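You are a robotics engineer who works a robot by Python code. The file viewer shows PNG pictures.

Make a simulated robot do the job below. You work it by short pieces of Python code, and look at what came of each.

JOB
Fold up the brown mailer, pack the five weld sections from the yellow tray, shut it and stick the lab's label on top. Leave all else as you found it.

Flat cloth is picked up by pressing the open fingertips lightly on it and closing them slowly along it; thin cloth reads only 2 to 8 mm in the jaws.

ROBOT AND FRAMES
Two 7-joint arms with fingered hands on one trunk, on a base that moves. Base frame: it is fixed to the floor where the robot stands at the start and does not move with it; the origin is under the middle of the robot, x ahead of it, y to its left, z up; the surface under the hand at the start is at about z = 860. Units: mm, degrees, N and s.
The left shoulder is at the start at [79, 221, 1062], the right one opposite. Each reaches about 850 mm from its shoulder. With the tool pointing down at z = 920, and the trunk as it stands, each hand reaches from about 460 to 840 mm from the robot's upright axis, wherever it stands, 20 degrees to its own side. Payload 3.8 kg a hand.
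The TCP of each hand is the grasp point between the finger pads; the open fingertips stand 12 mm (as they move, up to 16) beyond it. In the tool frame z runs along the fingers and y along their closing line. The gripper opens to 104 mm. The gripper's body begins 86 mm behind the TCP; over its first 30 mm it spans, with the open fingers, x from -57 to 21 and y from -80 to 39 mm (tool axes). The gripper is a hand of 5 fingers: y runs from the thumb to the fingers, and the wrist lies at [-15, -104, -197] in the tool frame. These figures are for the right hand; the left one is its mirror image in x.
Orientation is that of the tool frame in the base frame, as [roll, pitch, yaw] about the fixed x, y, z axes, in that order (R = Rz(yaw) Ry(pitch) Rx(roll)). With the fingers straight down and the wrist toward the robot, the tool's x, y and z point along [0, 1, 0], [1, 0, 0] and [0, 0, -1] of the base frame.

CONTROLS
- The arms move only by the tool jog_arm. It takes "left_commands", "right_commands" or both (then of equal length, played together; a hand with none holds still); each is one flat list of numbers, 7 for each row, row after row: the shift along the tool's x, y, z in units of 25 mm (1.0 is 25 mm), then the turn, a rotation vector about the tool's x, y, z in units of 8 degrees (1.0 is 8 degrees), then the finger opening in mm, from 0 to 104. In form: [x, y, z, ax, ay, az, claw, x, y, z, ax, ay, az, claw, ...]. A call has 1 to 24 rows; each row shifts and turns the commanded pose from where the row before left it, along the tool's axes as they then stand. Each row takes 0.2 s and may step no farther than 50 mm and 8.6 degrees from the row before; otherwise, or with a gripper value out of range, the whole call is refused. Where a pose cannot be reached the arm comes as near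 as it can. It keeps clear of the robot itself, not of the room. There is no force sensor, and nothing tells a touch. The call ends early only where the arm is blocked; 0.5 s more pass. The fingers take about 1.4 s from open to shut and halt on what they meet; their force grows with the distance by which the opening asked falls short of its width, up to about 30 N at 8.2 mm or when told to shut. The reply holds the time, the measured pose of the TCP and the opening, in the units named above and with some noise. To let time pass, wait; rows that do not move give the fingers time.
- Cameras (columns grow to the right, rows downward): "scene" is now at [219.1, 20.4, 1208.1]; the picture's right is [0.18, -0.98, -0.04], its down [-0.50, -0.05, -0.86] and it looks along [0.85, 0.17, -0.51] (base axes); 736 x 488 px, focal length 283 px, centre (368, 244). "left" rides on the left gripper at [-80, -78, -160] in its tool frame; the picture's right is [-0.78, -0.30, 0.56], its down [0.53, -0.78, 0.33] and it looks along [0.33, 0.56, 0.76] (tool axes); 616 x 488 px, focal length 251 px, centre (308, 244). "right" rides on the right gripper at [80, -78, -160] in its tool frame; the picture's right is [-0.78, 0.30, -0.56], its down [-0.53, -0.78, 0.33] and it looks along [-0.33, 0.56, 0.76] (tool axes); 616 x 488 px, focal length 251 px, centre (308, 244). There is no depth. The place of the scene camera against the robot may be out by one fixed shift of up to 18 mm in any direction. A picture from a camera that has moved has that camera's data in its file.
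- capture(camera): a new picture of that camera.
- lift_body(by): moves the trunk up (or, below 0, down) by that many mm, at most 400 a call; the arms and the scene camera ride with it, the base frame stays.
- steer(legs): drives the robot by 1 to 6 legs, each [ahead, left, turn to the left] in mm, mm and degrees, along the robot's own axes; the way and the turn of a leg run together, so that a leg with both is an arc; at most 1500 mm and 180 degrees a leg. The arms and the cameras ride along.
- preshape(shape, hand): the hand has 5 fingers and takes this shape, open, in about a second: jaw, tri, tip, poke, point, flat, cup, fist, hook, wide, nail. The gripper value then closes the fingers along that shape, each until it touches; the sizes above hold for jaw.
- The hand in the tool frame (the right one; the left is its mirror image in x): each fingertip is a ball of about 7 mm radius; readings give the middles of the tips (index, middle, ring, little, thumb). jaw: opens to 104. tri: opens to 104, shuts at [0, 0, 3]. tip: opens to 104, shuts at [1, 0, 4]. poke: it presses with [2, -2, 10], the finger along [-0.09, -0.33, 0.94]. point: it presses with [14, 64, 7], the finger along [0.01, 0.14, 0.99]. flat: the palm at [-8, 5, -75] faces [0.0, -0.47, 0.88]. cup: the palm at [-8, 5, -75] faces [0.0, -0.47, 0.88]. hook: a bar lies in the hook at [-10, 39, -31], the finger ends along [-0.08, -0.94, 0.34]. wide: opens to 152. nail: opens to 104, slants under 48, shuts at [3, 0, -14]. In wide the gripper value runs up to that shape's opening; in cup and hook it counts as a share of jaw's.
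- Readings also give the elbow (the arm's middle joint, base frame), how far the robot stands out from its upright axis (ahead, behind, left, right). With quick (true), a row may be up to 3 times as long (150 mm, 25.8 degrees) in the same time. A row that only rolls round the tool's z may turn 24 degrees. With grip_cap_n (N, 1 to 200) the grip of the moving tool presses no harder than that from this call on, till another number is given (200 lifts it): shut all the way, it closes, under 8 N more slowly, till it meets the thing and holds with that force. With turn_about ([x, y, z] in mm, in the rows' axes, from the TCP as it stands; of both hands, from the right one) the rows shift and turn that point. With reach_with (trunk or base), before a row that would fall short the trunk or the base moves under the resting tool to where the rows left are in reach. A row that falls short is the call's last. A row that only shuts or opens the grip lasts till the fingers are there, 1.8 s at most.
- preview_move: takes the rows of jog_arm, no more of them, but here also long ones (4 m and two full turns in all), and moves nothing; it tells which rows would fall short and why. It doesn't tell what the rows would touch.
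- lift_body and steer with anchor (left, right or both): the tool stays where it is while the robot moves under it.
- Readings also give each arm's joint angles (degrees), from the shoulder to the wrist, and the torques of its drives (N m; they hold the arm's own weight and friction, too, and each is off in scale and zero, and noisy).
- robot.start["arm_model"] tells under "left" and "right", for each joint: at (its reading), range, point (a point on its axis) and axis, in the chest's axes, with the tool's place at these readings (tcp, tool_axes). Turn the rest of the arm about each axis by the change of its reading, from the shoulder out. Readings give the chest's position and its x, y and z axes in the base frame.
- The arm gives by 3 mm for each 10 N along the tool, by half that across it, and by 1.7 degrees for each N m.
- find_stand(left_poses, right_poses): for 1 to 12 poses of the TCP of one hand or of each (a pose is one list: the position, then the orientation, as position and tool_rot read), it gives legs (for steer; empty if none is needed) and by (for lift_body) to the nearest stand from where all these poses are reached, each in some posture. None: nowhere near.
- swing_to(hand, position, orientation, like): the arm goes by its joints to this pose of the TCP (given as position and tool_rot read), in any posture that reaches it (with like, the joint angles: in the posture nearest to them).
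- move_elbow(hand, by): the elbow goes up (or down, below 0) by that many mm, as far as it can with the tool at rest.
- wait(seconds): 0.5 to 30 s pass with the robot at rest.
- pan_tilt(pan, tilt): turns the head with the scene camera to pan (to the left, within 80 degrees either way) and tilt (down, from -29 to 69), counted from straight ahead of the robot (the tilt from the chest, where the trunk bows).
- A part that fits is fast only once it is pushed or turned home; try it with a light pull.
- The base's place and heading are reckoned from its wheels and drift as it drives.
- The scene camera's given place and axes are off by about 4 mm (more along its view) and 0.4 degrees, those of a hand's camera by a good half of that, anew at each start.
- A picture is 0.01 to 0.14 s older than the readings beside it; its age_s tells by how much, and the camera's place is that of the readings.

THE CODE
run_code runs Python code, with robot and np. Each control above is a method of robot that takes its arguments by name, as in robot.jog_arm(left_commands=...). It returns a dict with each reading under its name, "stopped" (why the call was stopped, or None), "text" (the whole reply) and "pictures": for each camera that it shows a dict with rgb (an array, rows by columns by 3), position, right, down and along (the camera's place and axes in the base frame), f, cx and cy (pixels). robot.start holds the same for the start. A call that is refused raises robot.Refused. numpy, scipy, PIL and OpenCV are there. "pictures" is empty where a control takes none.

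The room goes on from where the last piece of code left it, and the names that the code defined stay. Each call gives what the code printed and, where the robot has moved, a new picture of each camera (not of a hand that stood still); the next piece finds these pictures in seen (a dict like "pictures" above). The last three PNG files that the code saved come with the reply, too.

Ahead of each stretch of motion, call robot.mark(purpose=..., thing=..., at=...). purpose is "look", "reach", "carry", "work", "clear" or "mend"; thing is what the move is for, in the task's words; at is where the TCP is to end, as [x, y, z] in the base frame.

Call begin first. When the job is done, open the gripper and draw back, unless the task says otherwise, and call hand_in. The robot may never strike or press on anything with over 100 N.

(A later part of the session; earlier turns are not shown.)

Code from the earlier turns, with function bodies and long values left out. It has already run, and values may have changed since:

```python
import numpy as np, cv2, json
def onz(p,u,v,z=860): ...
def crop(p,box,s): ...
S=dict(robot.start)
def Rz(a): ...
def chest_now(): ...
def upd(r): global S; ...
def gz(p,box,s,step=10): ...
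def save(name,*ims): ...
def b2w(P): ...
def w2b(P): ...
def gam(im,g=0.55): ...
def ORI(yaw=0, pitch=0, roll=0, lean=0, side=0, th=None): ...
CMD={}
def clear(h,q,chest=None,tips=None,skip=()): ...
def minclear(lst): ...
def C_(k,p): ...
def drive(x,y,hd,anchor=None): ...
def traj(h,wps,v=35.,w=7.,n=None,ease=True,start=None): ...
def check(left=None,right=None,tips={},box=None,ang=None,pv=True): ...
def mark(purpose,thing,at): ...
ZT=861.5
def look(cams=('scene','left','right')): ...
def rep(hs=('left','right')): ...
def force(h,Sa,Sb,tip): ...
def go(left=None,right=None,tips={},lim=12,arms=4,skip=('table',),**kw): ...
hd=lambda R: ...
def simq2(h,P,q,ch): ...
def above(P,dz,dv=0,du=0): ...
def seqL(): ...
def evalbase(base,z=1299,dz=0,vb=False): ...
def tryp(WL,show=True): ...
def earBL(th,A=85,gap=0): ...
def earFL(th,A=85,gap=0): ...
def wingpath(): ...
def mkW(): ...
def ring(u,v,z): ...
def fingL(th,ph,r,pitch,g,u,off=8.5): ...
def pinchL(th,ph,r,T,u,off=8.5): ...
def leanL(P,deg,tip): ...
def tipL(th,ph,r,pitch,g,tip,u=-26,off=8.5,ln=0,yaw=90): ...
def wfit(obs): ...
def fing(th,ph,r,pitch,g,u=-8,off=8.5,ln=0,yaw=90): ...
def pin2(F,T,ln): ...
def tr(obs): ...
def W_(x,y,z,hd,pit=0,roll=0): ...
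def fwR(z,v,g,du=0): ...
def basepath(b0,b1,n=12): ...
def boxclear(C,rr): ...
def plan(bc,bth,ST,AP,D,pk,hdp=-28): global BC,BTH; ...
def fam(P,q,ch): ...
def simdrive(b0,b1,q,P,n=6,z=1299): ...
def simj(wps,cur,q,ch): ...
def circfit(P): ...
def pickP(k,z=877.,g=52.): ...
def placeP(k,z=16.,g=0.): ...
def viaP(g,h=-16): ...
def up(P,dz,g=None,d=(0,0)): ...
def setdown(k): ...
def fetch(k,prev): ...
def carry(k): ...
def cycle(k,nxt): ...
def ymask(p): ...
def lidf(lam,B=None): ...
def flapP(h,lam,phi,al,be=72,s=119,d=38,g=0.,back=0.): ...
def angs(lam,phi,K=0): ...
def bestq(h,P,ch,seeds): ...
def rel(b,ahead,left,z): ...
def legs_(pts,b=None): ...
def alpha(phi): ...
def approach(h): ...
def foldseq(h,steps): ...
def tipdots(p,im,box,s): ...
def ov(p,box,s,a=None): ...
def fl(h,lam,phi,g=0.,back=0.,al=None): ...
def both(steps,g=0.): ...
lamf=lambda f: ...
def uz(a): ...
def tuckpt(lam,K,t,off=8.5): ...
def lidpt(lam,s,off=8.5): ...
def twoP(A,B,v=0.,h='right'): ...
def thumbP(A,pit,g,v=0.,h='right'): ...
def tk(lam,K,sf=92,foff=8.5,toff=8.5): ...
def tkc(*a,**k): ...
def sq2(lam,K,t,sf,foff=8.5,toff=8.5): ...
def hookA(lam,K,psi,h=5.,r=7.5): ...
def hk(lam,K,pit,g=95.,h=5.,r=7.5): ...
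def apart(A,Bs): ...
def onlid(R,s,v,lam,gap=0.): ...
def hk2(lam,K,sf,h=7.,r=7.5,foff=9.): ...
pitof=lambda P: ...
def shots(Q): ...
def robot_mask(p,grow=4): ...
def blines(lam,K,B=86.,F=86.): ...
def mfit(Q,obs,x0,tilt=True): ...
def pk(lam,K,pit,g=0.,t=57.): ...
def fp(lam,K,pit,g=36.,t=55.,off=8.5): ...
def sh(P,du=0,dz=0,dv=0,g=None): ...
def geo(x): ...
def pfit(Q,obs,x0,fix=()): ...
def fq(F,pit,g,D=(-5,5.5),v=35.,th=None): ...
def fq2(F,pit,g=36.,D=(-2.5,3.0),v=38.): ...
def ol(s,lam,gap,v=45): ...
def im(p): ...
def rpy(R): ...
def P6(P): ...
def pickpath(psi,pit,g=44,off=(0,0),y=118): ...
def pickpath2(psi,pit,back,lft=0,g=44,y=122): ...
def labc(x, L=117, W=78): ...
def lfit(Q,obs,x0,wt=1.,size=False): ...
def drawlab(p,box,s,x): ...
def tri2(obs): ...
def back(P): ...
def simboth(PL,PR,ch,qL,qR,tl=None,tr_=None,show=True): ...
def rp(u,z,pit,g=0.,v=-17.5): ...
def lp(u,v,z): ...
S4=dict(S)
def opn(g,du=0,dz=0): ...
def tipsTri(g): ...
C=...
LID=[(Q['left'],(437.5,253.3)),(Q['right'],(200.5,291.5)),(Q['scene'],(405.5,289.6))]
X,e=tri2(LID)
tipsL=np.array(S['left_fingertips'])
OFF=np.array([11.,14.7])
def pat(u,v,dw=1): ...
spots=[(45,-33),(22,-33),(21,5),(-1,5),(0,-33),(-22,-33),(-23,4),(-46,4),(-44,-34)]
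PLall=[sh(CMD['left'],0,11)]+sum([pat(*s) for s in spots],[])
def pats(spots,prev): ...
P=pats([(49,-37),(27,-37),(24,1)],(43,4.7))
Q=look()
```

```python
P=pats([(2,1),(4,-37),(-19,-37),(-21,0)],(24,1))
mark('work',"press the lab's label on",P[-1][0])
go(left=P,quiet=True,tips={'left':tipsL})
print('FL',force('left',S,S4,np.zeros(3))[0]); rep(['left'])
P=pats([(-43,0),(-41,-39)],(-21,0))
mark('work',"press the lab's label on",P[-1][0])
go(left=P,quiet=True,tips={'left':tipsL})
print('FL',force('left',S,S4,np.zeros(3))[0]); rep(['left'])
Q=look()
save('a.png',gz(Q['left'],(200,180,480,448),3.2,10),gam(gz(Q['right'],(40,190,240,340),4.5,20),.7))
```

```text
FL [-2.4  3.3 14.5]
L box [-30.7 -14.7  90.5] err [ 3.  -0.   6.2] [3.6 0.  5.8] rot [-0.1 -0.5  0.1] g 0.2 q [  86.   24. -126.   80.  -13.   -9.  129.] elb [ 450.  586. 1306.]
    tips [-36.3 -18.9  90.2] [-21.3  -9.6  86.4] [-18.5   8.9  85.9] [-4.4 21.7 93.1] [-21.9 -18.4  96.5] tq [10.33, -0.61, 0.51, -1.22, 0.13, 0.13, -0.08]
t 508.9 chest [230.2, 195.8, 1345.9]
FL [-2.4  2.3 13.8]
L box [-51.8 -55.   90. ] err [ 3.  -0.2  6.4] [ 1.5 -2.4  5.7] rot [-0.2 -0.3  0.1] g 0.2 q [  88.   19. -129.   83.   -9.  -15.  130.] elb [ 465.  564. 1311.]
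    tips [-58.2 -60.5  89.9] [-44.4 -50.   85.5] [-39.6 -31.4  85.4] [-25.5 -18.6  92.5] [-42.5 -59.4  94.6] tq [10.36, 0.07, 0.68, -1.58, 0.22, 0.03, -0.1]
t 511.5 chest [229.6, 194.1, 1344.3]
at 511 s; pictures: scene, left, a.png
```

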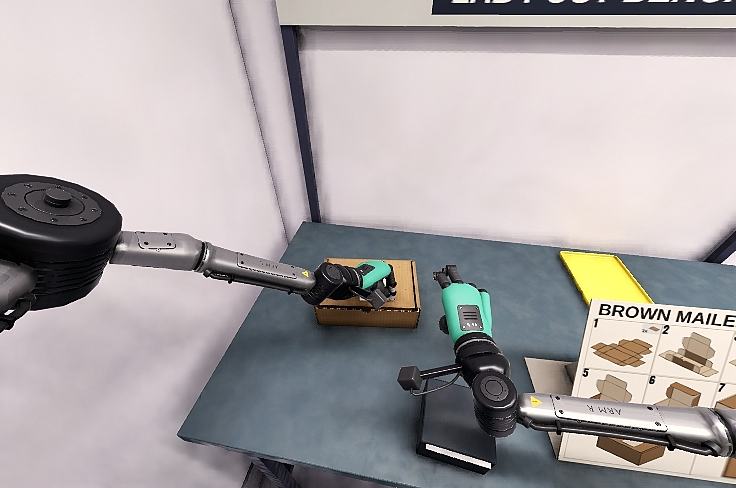

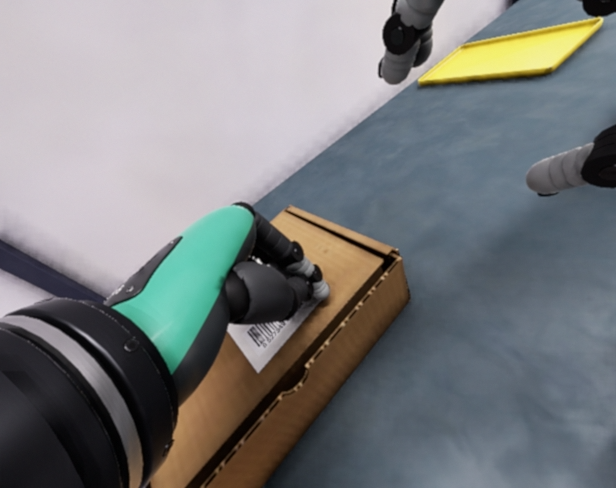

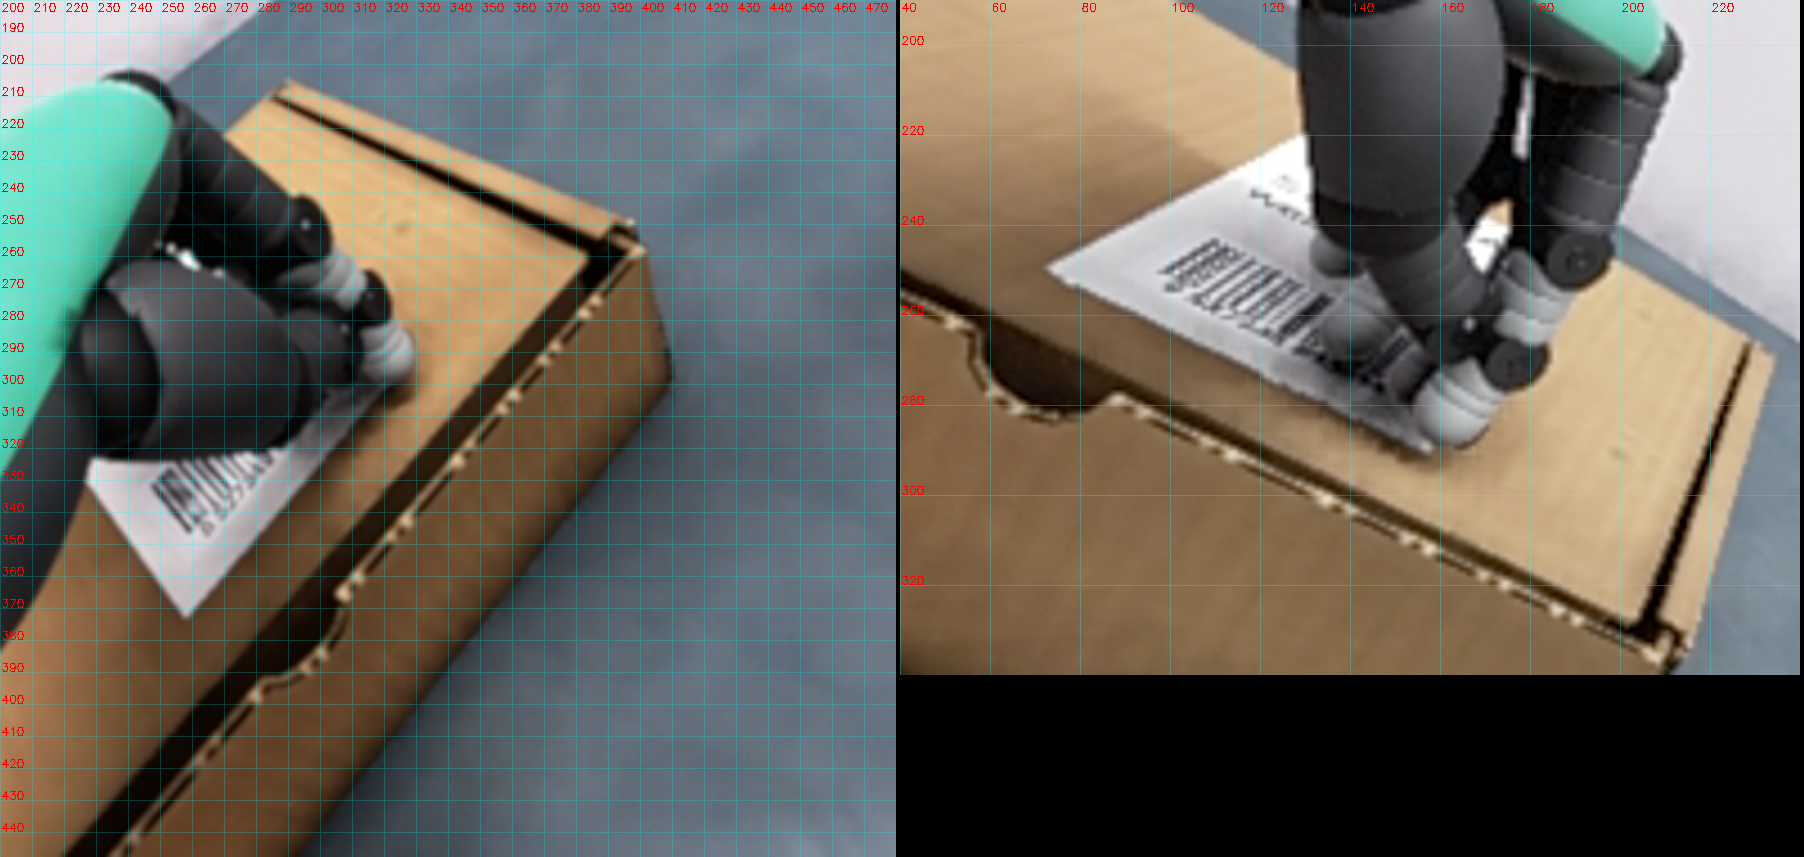

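```python
Qa=Q
pl=CMD['left']
P=[sh(pl,0,4.3),sh(pl,2,4.3,1.5),sh(pl,5,4.3,4),sh(pl,7,4.3,6)]
mark('work',"check that the label sticks",P[-1][0])
go(left=P,quiet=True,tips={'left':tipsL})
print('FL',force('left',S,S4,np.zeros(3))[0]); rep(['left'])
Q=look()
save('a.png',*[gam(gz(q['right'],(40,190,240,340),4.5,20),.7) for q in (Qa,Q)])
save('b.png',*[gz(q['left'],(200,180,480,448),3.2,10) for q in (Qa,Q)])
```

```text
FL [-2.5  0.7  6.9]
L box [-45.7 -49.2  90.3] err [ 0.6 -1.   1.3] [ 2.1 -1.9  2.6] rot [-0.2  0.  -0.3] g 0.2 q [  88.   19. -130.   82.  -11.  -14.  133.] elb [ 462.  566. 1315.]
    tips [-52.1 -54.6  90.2] [-37.4 -44.4  85. ] [-33.2 -25.8  85.3] [-19.1 -12.9  92.5] [-36.4 -53.6  94.8] tq [13.8, 1.1, 3.44, -3.07, -0.11, -0.38, -0.12]
t 512.5 chest [231.5, 196.0, 1344.0]
at 513 s; pictures: scene, left, a.png, b.png
```

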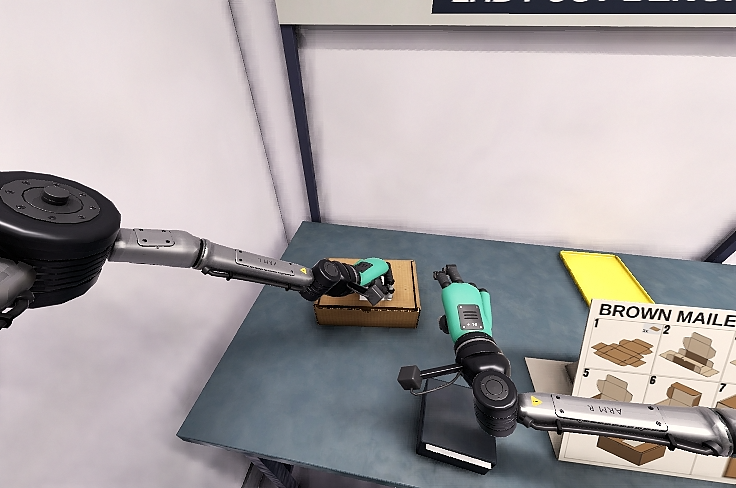

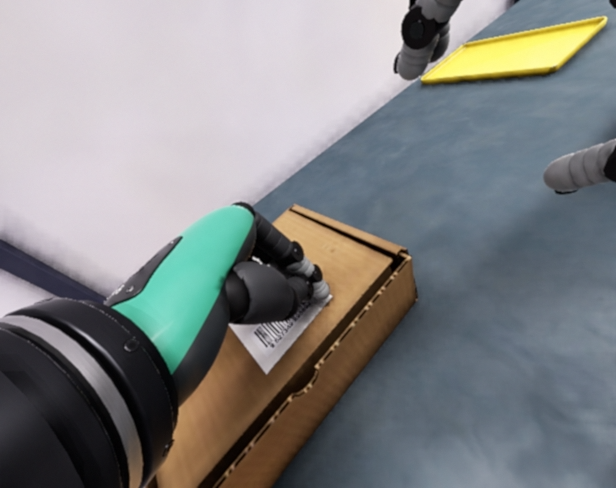

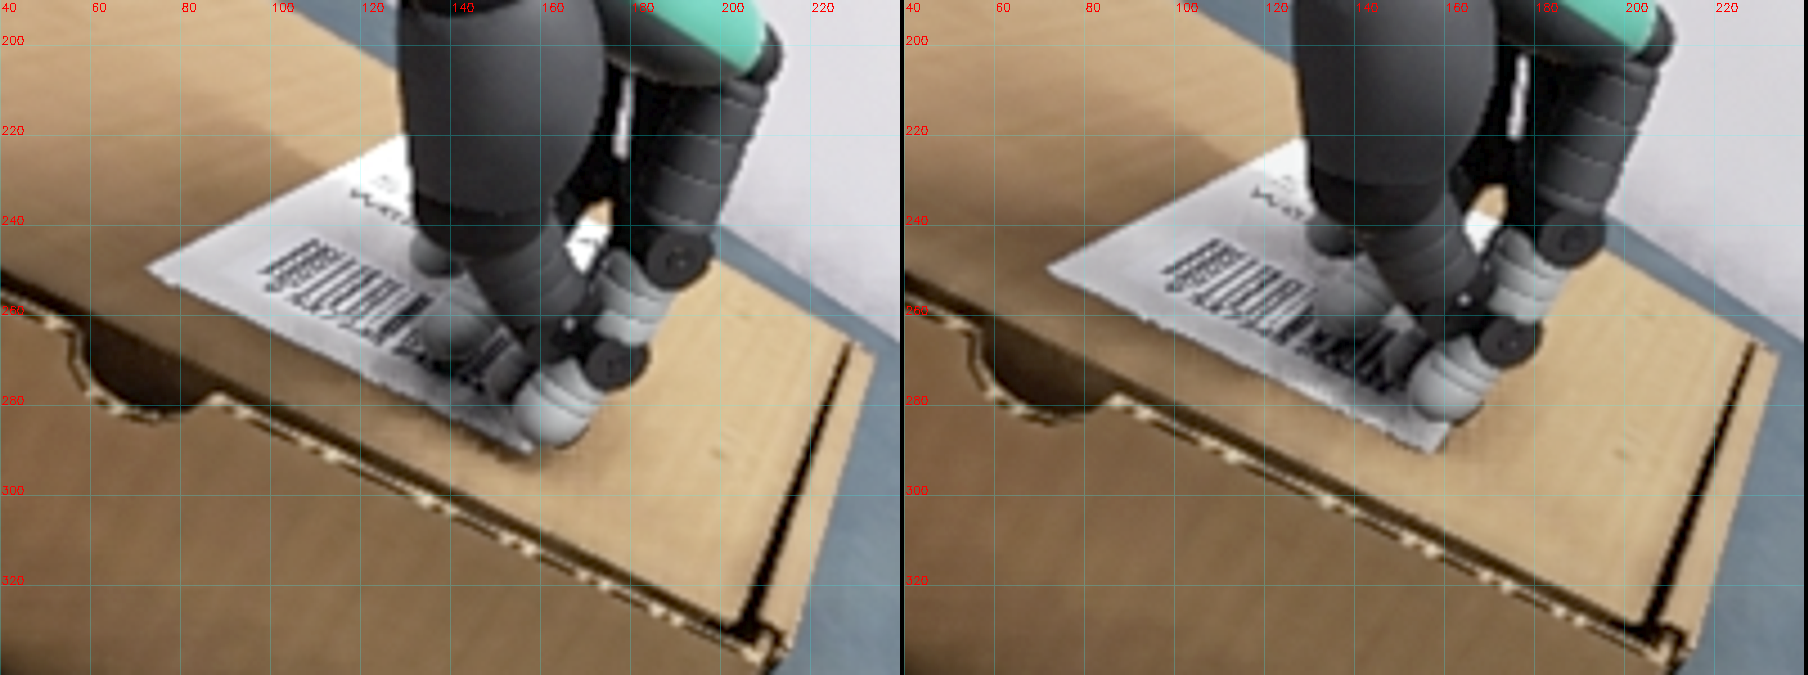

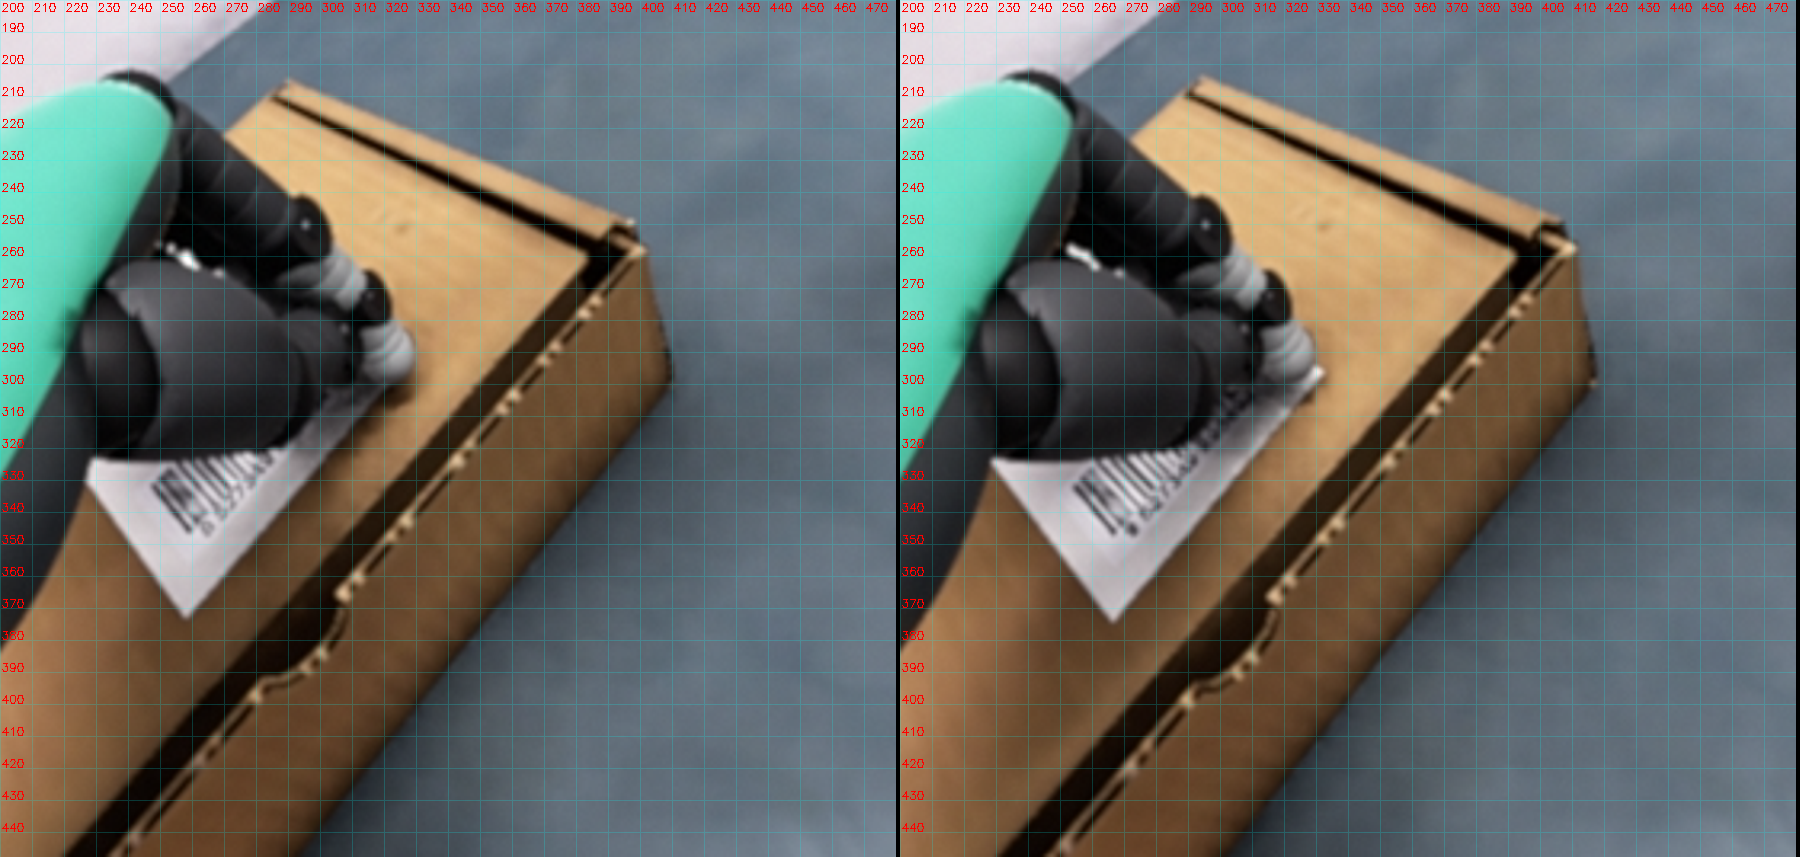

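```python
pl=CMD['left']
for end in ((b2w([-30,-5,215]),ORI(-30,32,-15),70.),(b2w([-10,30,215]),ORI(-28,35,-15),70.),(b2w([-20,10,205]),ORI(-35,40,-12),70.)):
    wp=[sh(pl,0,14),sh(pl,5,55,10,g=20.),end]
    P=traj('left',wp,v=22,w=5); check(left=P,box=True,pv=False)
```

```text
left 8 rows; ikerr 0.0 margin [ 72.  42.  13.  46. 136. 100.  39.] q end [  88.   40. -115.   98.  -28.  -14.  131.] elbow [ 396.  646. 1323.]
    {'table': (87, 'f1', 0), 'printer': (170, 'f0', 0), 'label': (195, 'cam', 0), 'card': (317, 'cam', 0), 'wall': (19, 'upper', 7)}
    arms apart (89, 'cam', 'palm', 0)
    box left {'L': (7, 'f1', 0)}
left 9 rows; ikerr 0.0 margin [ 72.  42.  13.  48. 127. 100.  39.] q end [  80.   45. -105.   95.  -37.  -10.  133.] elbow [ 374.  658. 1295.]
    {'table': (87, 'f1', 0), 'printer': (170, 'f0', 0), 'label': (195, 'cam', 0), 'card': (317, 'cam', 0), 'wall': (5, 'upper', 8)}
    arms apart (89, 'cam', 'palm', 0)
    box left {'L': (7, 'f1', 0)}
left 9 rows; ikerr 0.0 margin [ 72.  42.  13.  49. 110. 101.  39.] q end [ 61.  44. -85.  93. -54.  -3. 132.] elbow [ 357.  650. 1235.]
    {'table': (88, 'f1', 0), 'printer': (170, 'f0', 0), 'label': (195, 'cam', 0), 'card': (317, 'cam', 0), 'wall': (12, 'upper', 7)}
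    arms apart (89, 'cam', 'palm', 0)
    box left {'L': (8, 'f1', 0)}
at 513 s; pictures: none, as the robot has not moved
```

```python
for end in ((b2w([10,-35,195]),ORI(-32,18,-18),70.),(b2w([15,-20,195]),ORI(-42,18,-20),70.),(b2w([0,-30,200]),ORI(-50,15,-20),70.),(b2w([20,10,195]),ORI(-50,12,-22),70.)):
    wp=[sh(pl,0,14),sh(pl,14,55,5,g=20.),end]
    P=traj('left',wp,v=22,w=5); check(left=P,box=True,pv=False)
```

```text
left 7 rows; ikerr 0.0 margin [ 71.  42.  13.  57. 155. 101.  39.] q end [  97.   22. -127.   77.   -8.    3.  132.] elbow [ 458.  577. 1361.]
    {'table': (88, 'f1', 0), 'printer': (170, 'f0', 0), 'label': (195, 'cam', 0), 'card': (317, 'cam', 0), 'wall': (92, 'upper', 5)}
    arms apart (89, 'cam', 'palm', 0)
    box left {'L': (8, 'f1', 0)}
left 7 rows; ikerr 0.0 margin [ 72.  42.  13.  58. 151.  92.  39.] q end [  90.   23. -117.   65.  -13.   23.  125.] elbow [ 455.  582. 1327.]
    {'table': (88, 'f1', 0), 'printer': (170, 'f0', 0), 'label': (196, 'cam', 0), 'card': (317, 'cam', 0), 'wall': (84, 'upper', 4)}
    arms apart (89, 'cam', 'palm', 0)
    box left {'L': (8, 'f1', 0)}
left 9 rows; ikerr 0.0 margin [ 72.  42.  13.  58. 153.  83.  39.] q end [  92.   19. -119.   61.  -11.   32.  123.] elbow [ 465.  566. 1336.]
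    {'table': (87, 'f1', 0), 'printer': (170, 'f0', 0), 'label': (195, 'cam', 0), 'card': (317, 'cam', 0), 'wall': (91, 'upper', 5)}
    arms apart (89, 'cam', 'palm', 0)
    box left {'L': (8, 'f1', 0)}
left 9 rows; ikerr 0.0 margin [ 72.  40.  13.  45. 155.  71.  39.] q end [  89.   17. -120.   47.   -9.   44.  122.] elbow [ 471.  554. 1325.]
    {'table': (87, 'f1', 0), 'printer': (170, 'f0', 0), 'label': (195, 'cam', 0), 'card': (317, 'cam', 0), 'wall': (92, 'upper', 5)}
    arms apart (89, 'cam', 'palm', 0)
    box left {'L': (8, 'f1', 0)}
at 513 s; pictures: none, as the robot has not moved
```

```python
end=(b2w([5,-25,205]),ORI(-42,16,-20),80.)
wp=[sh(pl,0,14),sh(pl,14,55,5,g=20.),end]
P=traj('left',wp,v=22,w=5); check(left=P,box=True,pv=True)
mark('clear','mailer',end[0])
go(left=P,quiet=True)
rep()
Q=look()
save('a.png',gz(Q['scene'],(305,235,425,335),8,5),gam(gz(Q['right'],(0,150,260,400),3.2,20),.8))
save('b.png',crop(Q['left'],(180,180,616,488),3))
```

```text
left 8 rows; ikerr 0.0 margin [ 72.  42.  13.  58. 154.  94.  39.] q end [  95.   23. -122.   69.  -10.   21.  127.] elbow [ 456.  580. 1349.]
    {'table': (87, 'f1', 0), 'printer': (170, 'f0', 0), 'label': (195, 'cam', 0), 'card': (317, 'cam', 0), 'wall': (87, 'upper', 5)}
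    arms apart (89, 'cam', 'palm', 0)
    box left {'L': (7, 'f1', 0)}
    preview: every row is in reach | left fingertips at the last pose, as now bent (base frame): [[822.0, 327.0, 1066.0], [836.0, 335.0, 1060.0], [842.0, 354.0, 1058.0], [856.0, 367.0, 1064.0], [837.0, 328.0, 1070.0]]
L box [  6.6 -23.5 203.7] err [ 1.2  1.2 -1.5] [ 1.9  1.8 -1.1] rot [0.3 0.1 0.1] g 36.6 q [  94.   22. -122.   68.  -11.   22.  128.] elb [ 455.  575. 1348.]
    tips [ 22.2 -47.3 210.6] [ 37.9 -39.2 205.4] [ 48.7 -27.3 203.6] [ 62.3 -13.9 210.5] [-16.4  -4.1 191. ] tq [18.35, -0.35, 6.05, -2.85, 0.43, -0.25, 0.01]
R box [-124.4 -150.   176.6] err [ 3.8  0.1 -2. ] [ 3.5 -0.1 -0.7] rot [ 0.1 -0.1  0.3] g 70.4 q [ 45.  58. -92. 127. -41. -75. 105.] elb [ 510. -197. 1217.]
    tips [ -91.8 -139.   203.1] [ -91.4 -156.9  204. ] [-166.8 -177.5  211.2] [-172.9 -187.8  215. ] [-152.8 -150.2  144.6] tq [8.7, 4.0, 5.37, 3.87, -1.11, -0.44, 0.12]
t 514.6 chest [231.1, 196.2, 1343.6]
at 515 s; pictures: scene, left, a.png, b.png
```

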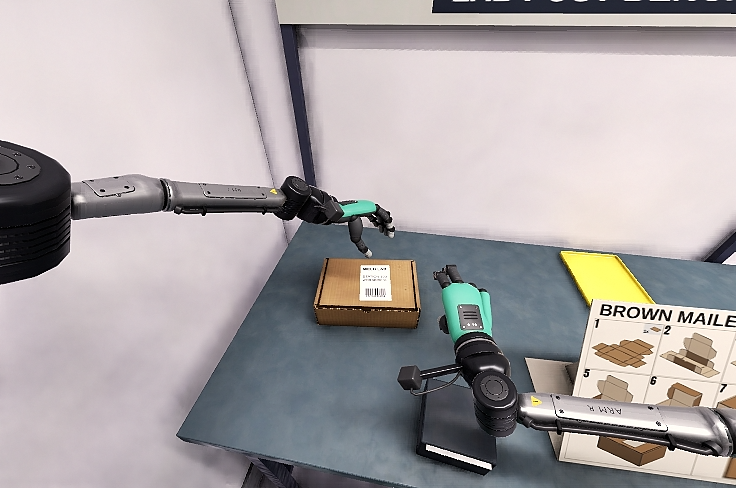

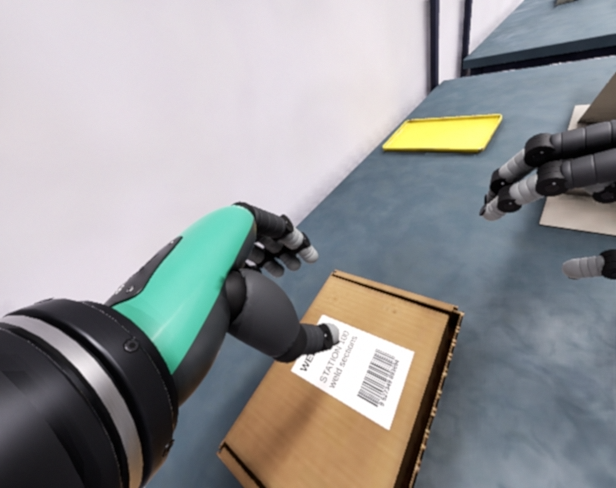

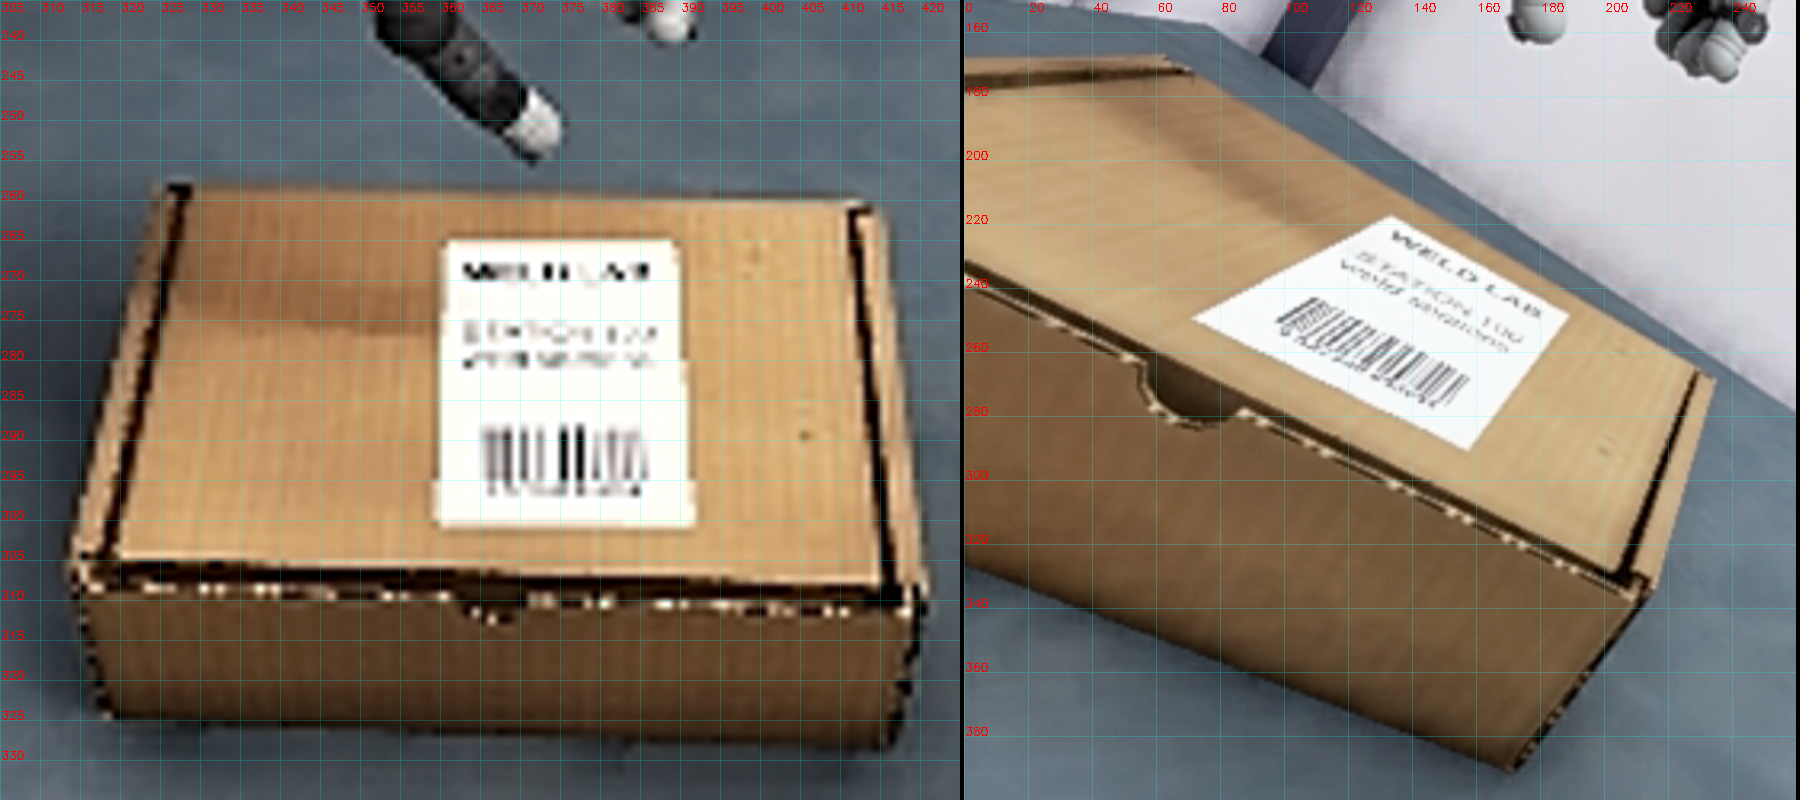

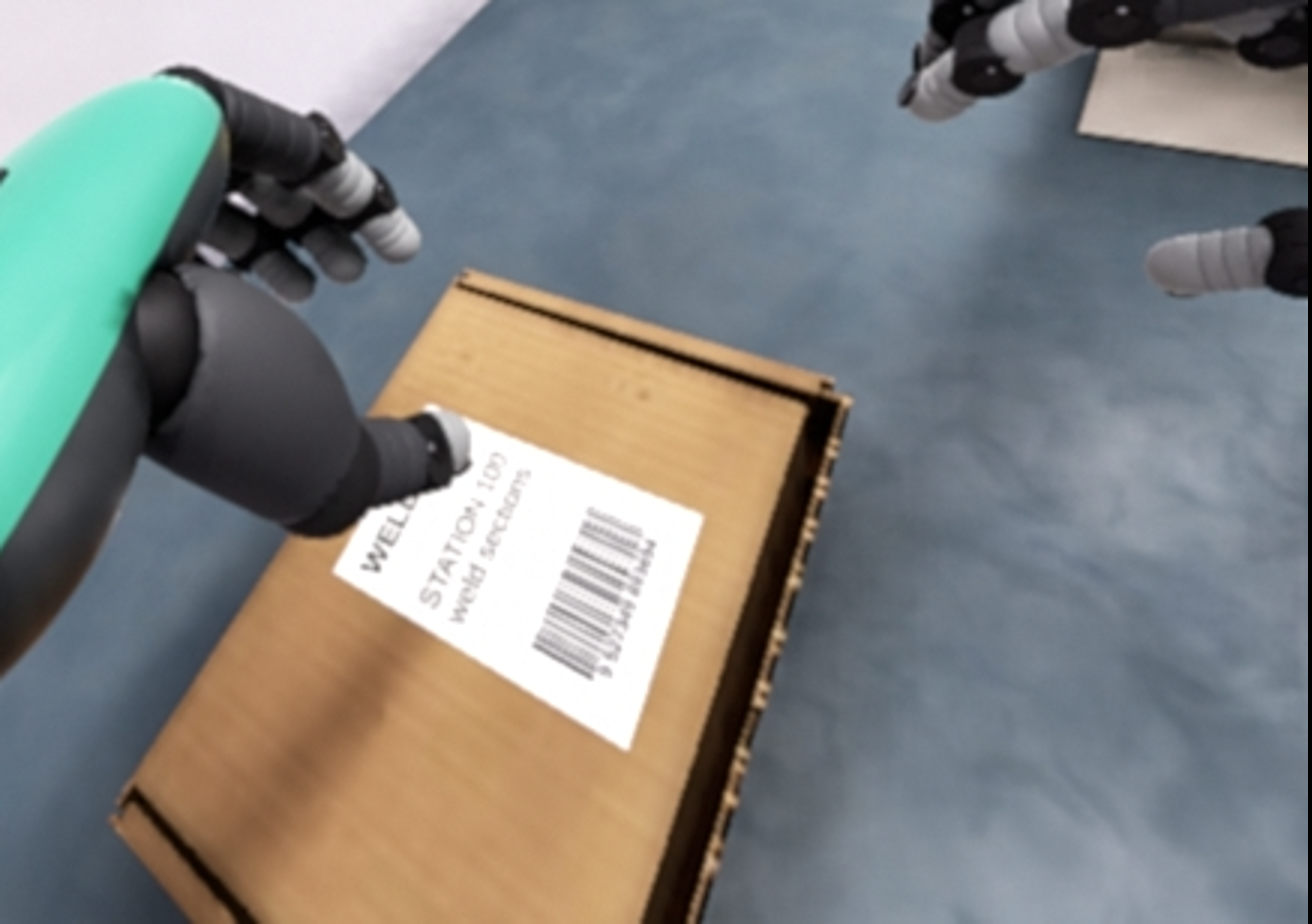

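```python
b=S['robot x, y, heading']; D=Rz(b[2])@np.array([-200,0,0.]); ch=chest_now()
print([minclear([clear(h,np.array(S[h+'_joint angles']),chest=(ch[0]+D*f,ch[1])) for f in np.linspace(0,1,8)]) for h in ('left','right')])
mark('clear','mailer',CMD['left'][0]+D)
drive(b[0]+D[0],b[1]+D[1],b[2])
upd(robot.wait(seconds=3))
print(S['robot x, y, heading'],S['stopped'],S['left_grip_width'],S['right_grip_width'])
Q=look()
p0=robot.start['pictures']['scene']
save('a.png',crop(p0,(0,0,736,488),1.25),crop(Q['scene'],(0,0,736,488),1.25))
save('b.png',crop(Q['left'],(0,0,616,488),1.5),crop(Q['right'],(0,0,616,488),1.5))
save('c.png',gz(Q['scene'],(315,195,425,280),10,5))
```

```text
[{'table': (185, 'thumb', 0), 'printer': (142, 'thumb', 7), 'label': (155, 'thumb', 7), 'card': (295, 'f0', 7), 'wall': (90, 'upper', 0)}, {'table': (139, 'thumb', 0), 'printer': (65, 'thumb', 3), 'label': (63, 'thumb', 4), 'card': (140, 'fore', 0), 'wall': (492, 'cam', 0)}]
[59.7, 149.0, 15.5] None 83.3 70.4
at 520 s; pictures: scene, right, left, a.png, b.png, c.png
```

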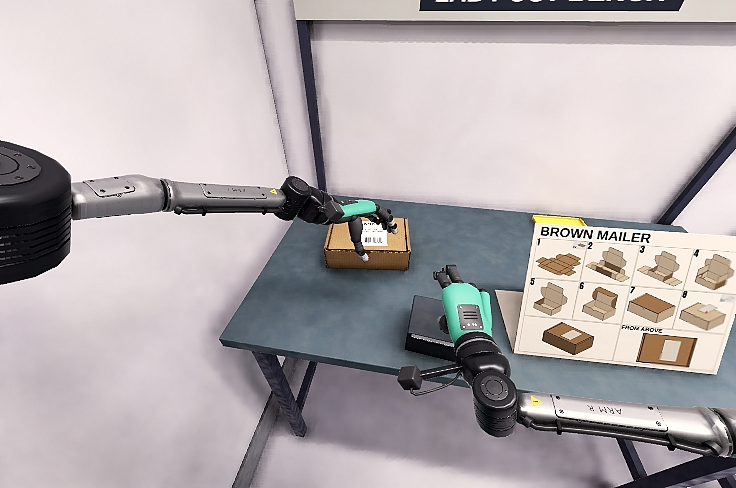

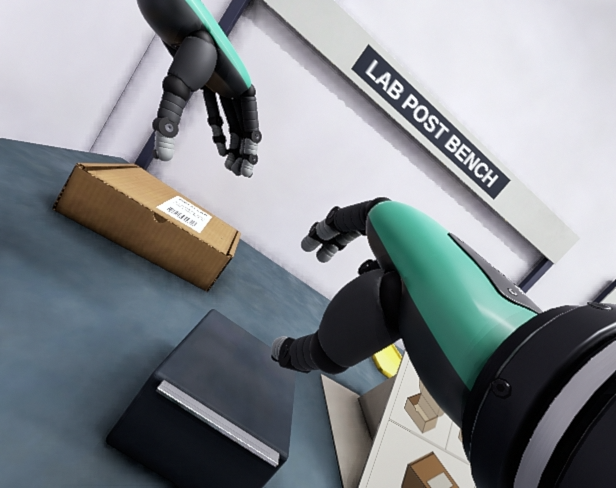

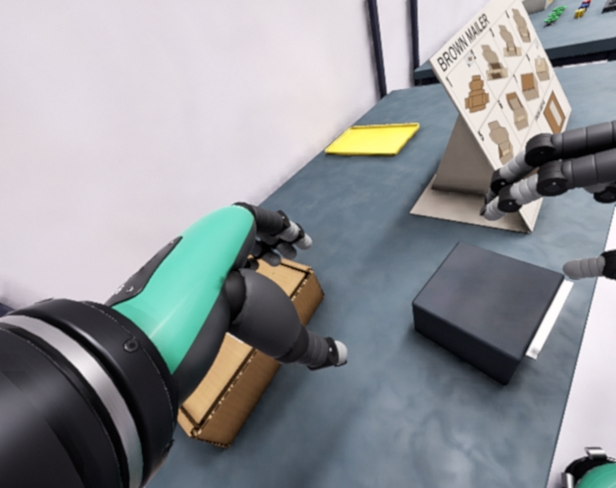

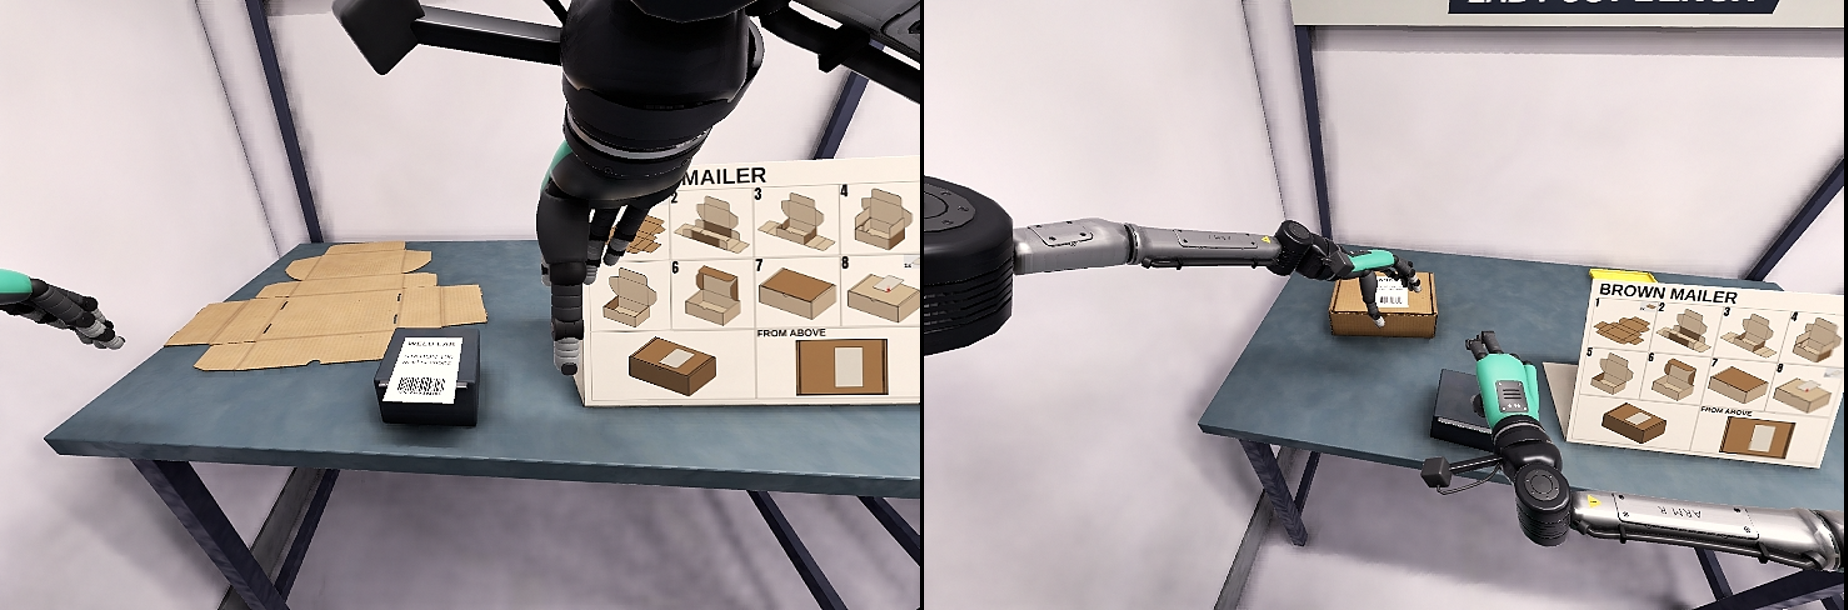

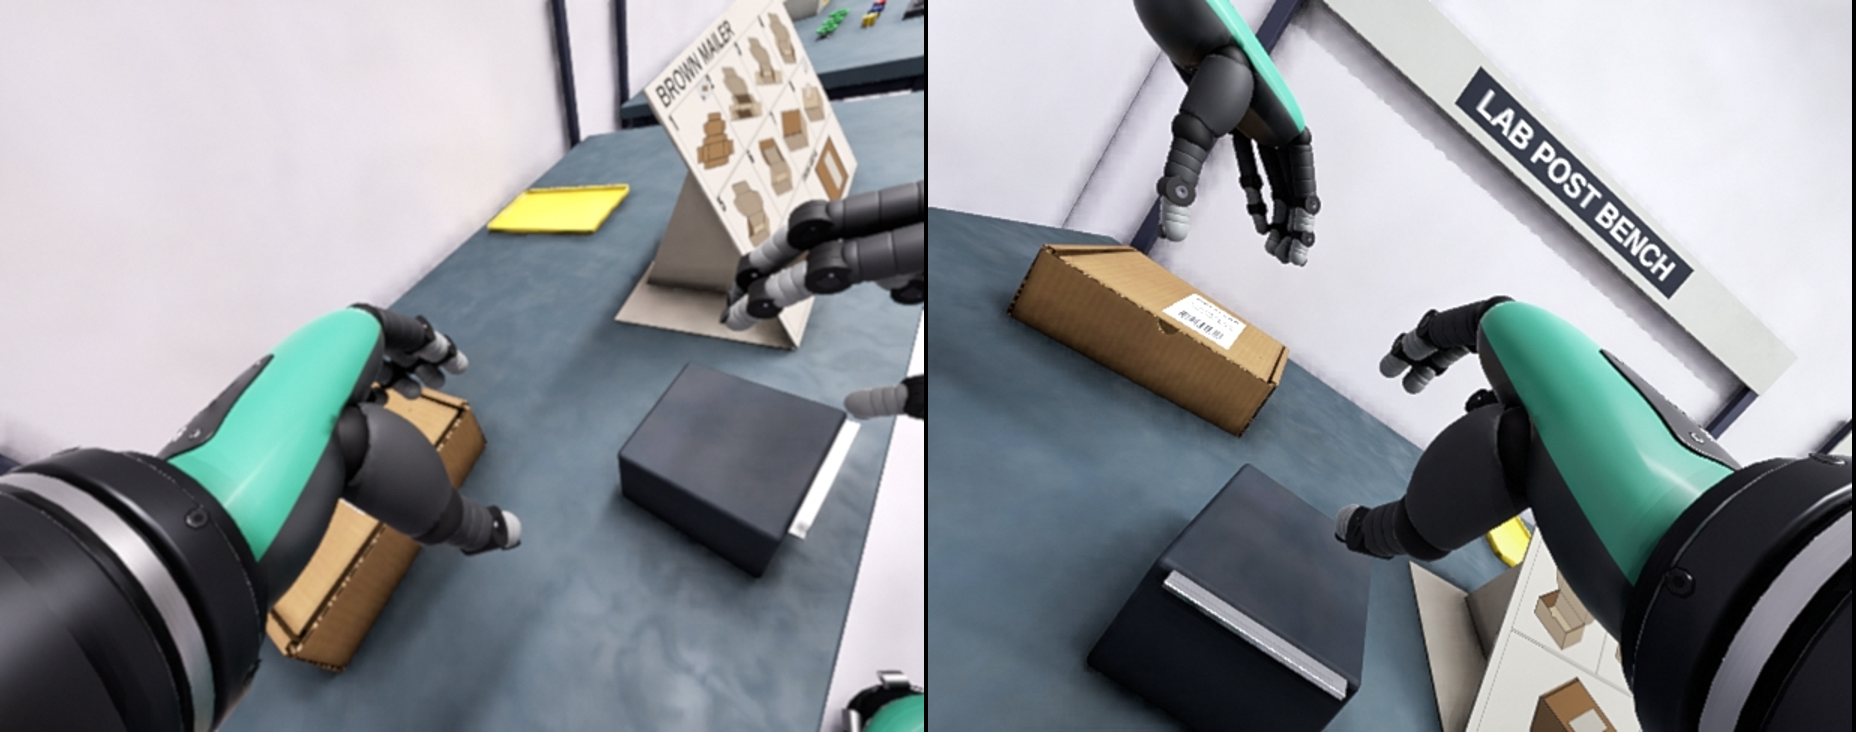

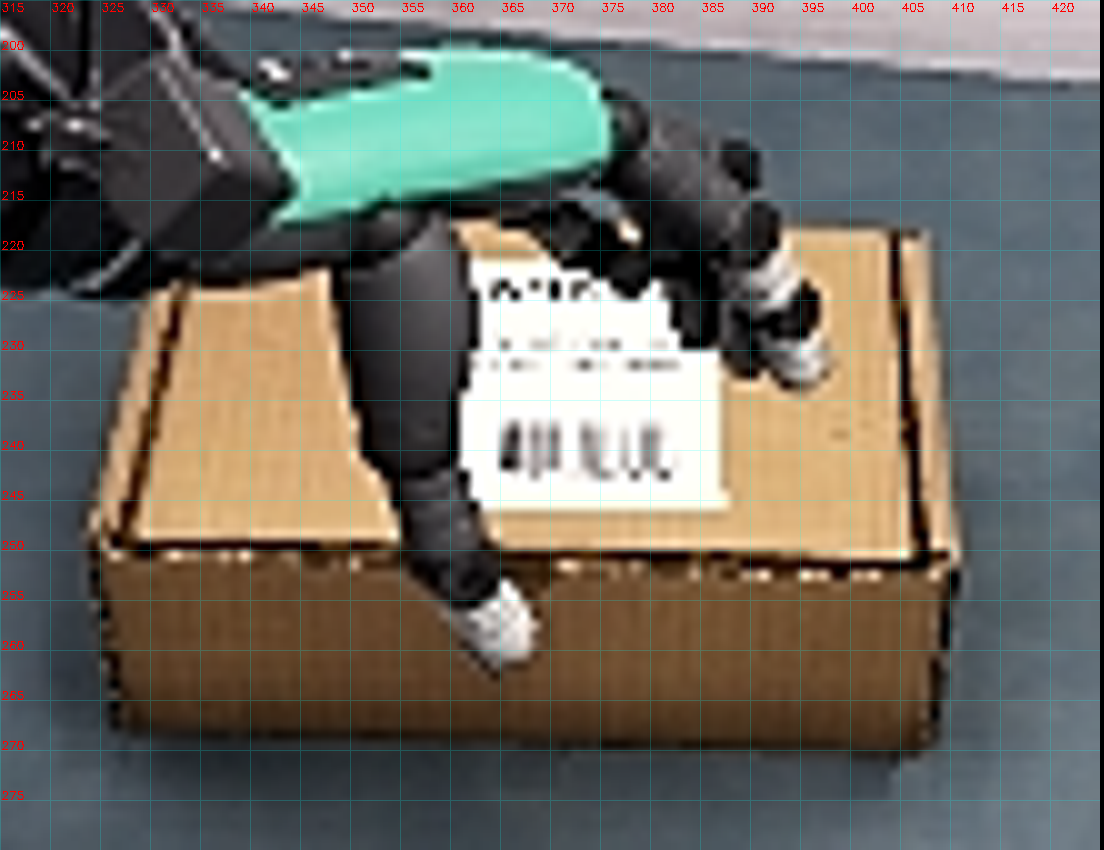

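```python
try: p0c=C_('scene',p0)
except Exception as e: p0c=p0; print(e)
print('start printer foot',onz(p0c,304,337,ZT),onz(p0c,382,341.5,ZT),'card foot',onz(p0c,467,324.5,ZT),'table corner',onz(p0c,36,350,ZT))
print('now   printer foot',onz(Q['scene'],405,350,ZT),onz(Q['left'],506,384,ZT),'card foot',onz(Q['scene'],514,353.5,ZT),'table corner',onz(Q['scene'],219,339.5,ZT))
print('printer top now',[onz(Q['left'],*uv,ZT+72) for uv in ((413,303),(459,243),(565,274),(520,362))])
print('printer top start',[onz(p0c,*uv,ZT+72) for uv in ((316,262),(383,263),(383,305),(299,302))])
```

```text
start printer foot [500.7 187.  861.5] [508.8  63.2 861.5] card foot [561.1 -67.8 861.5] table corner [416.7 608.4 861.5]
now   printer foot [506.5 181.3 861.5] [505.9 177.9 861.5] card foot [564.8 -62.8 861.5] table corner [414.2 618.5 861.5]
printer top now [array([612.4, 180.4, 933.5]), array([613.2,  66.3, 933.5]), array([506.3,  61.5, 933.5]), array([505.3, 180.9, 933.5])]
printer top start [array([605.9, 192.9, 933.5]), array([615.7,  74.3, 933.5]), array([512.1,  60.7, 933.5]), array([502.9, 183.3, 933.5])]
at 520 s; pictures: none, as the robot has not moved
```

Request:
hand_in()

```text
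Handed in.
```

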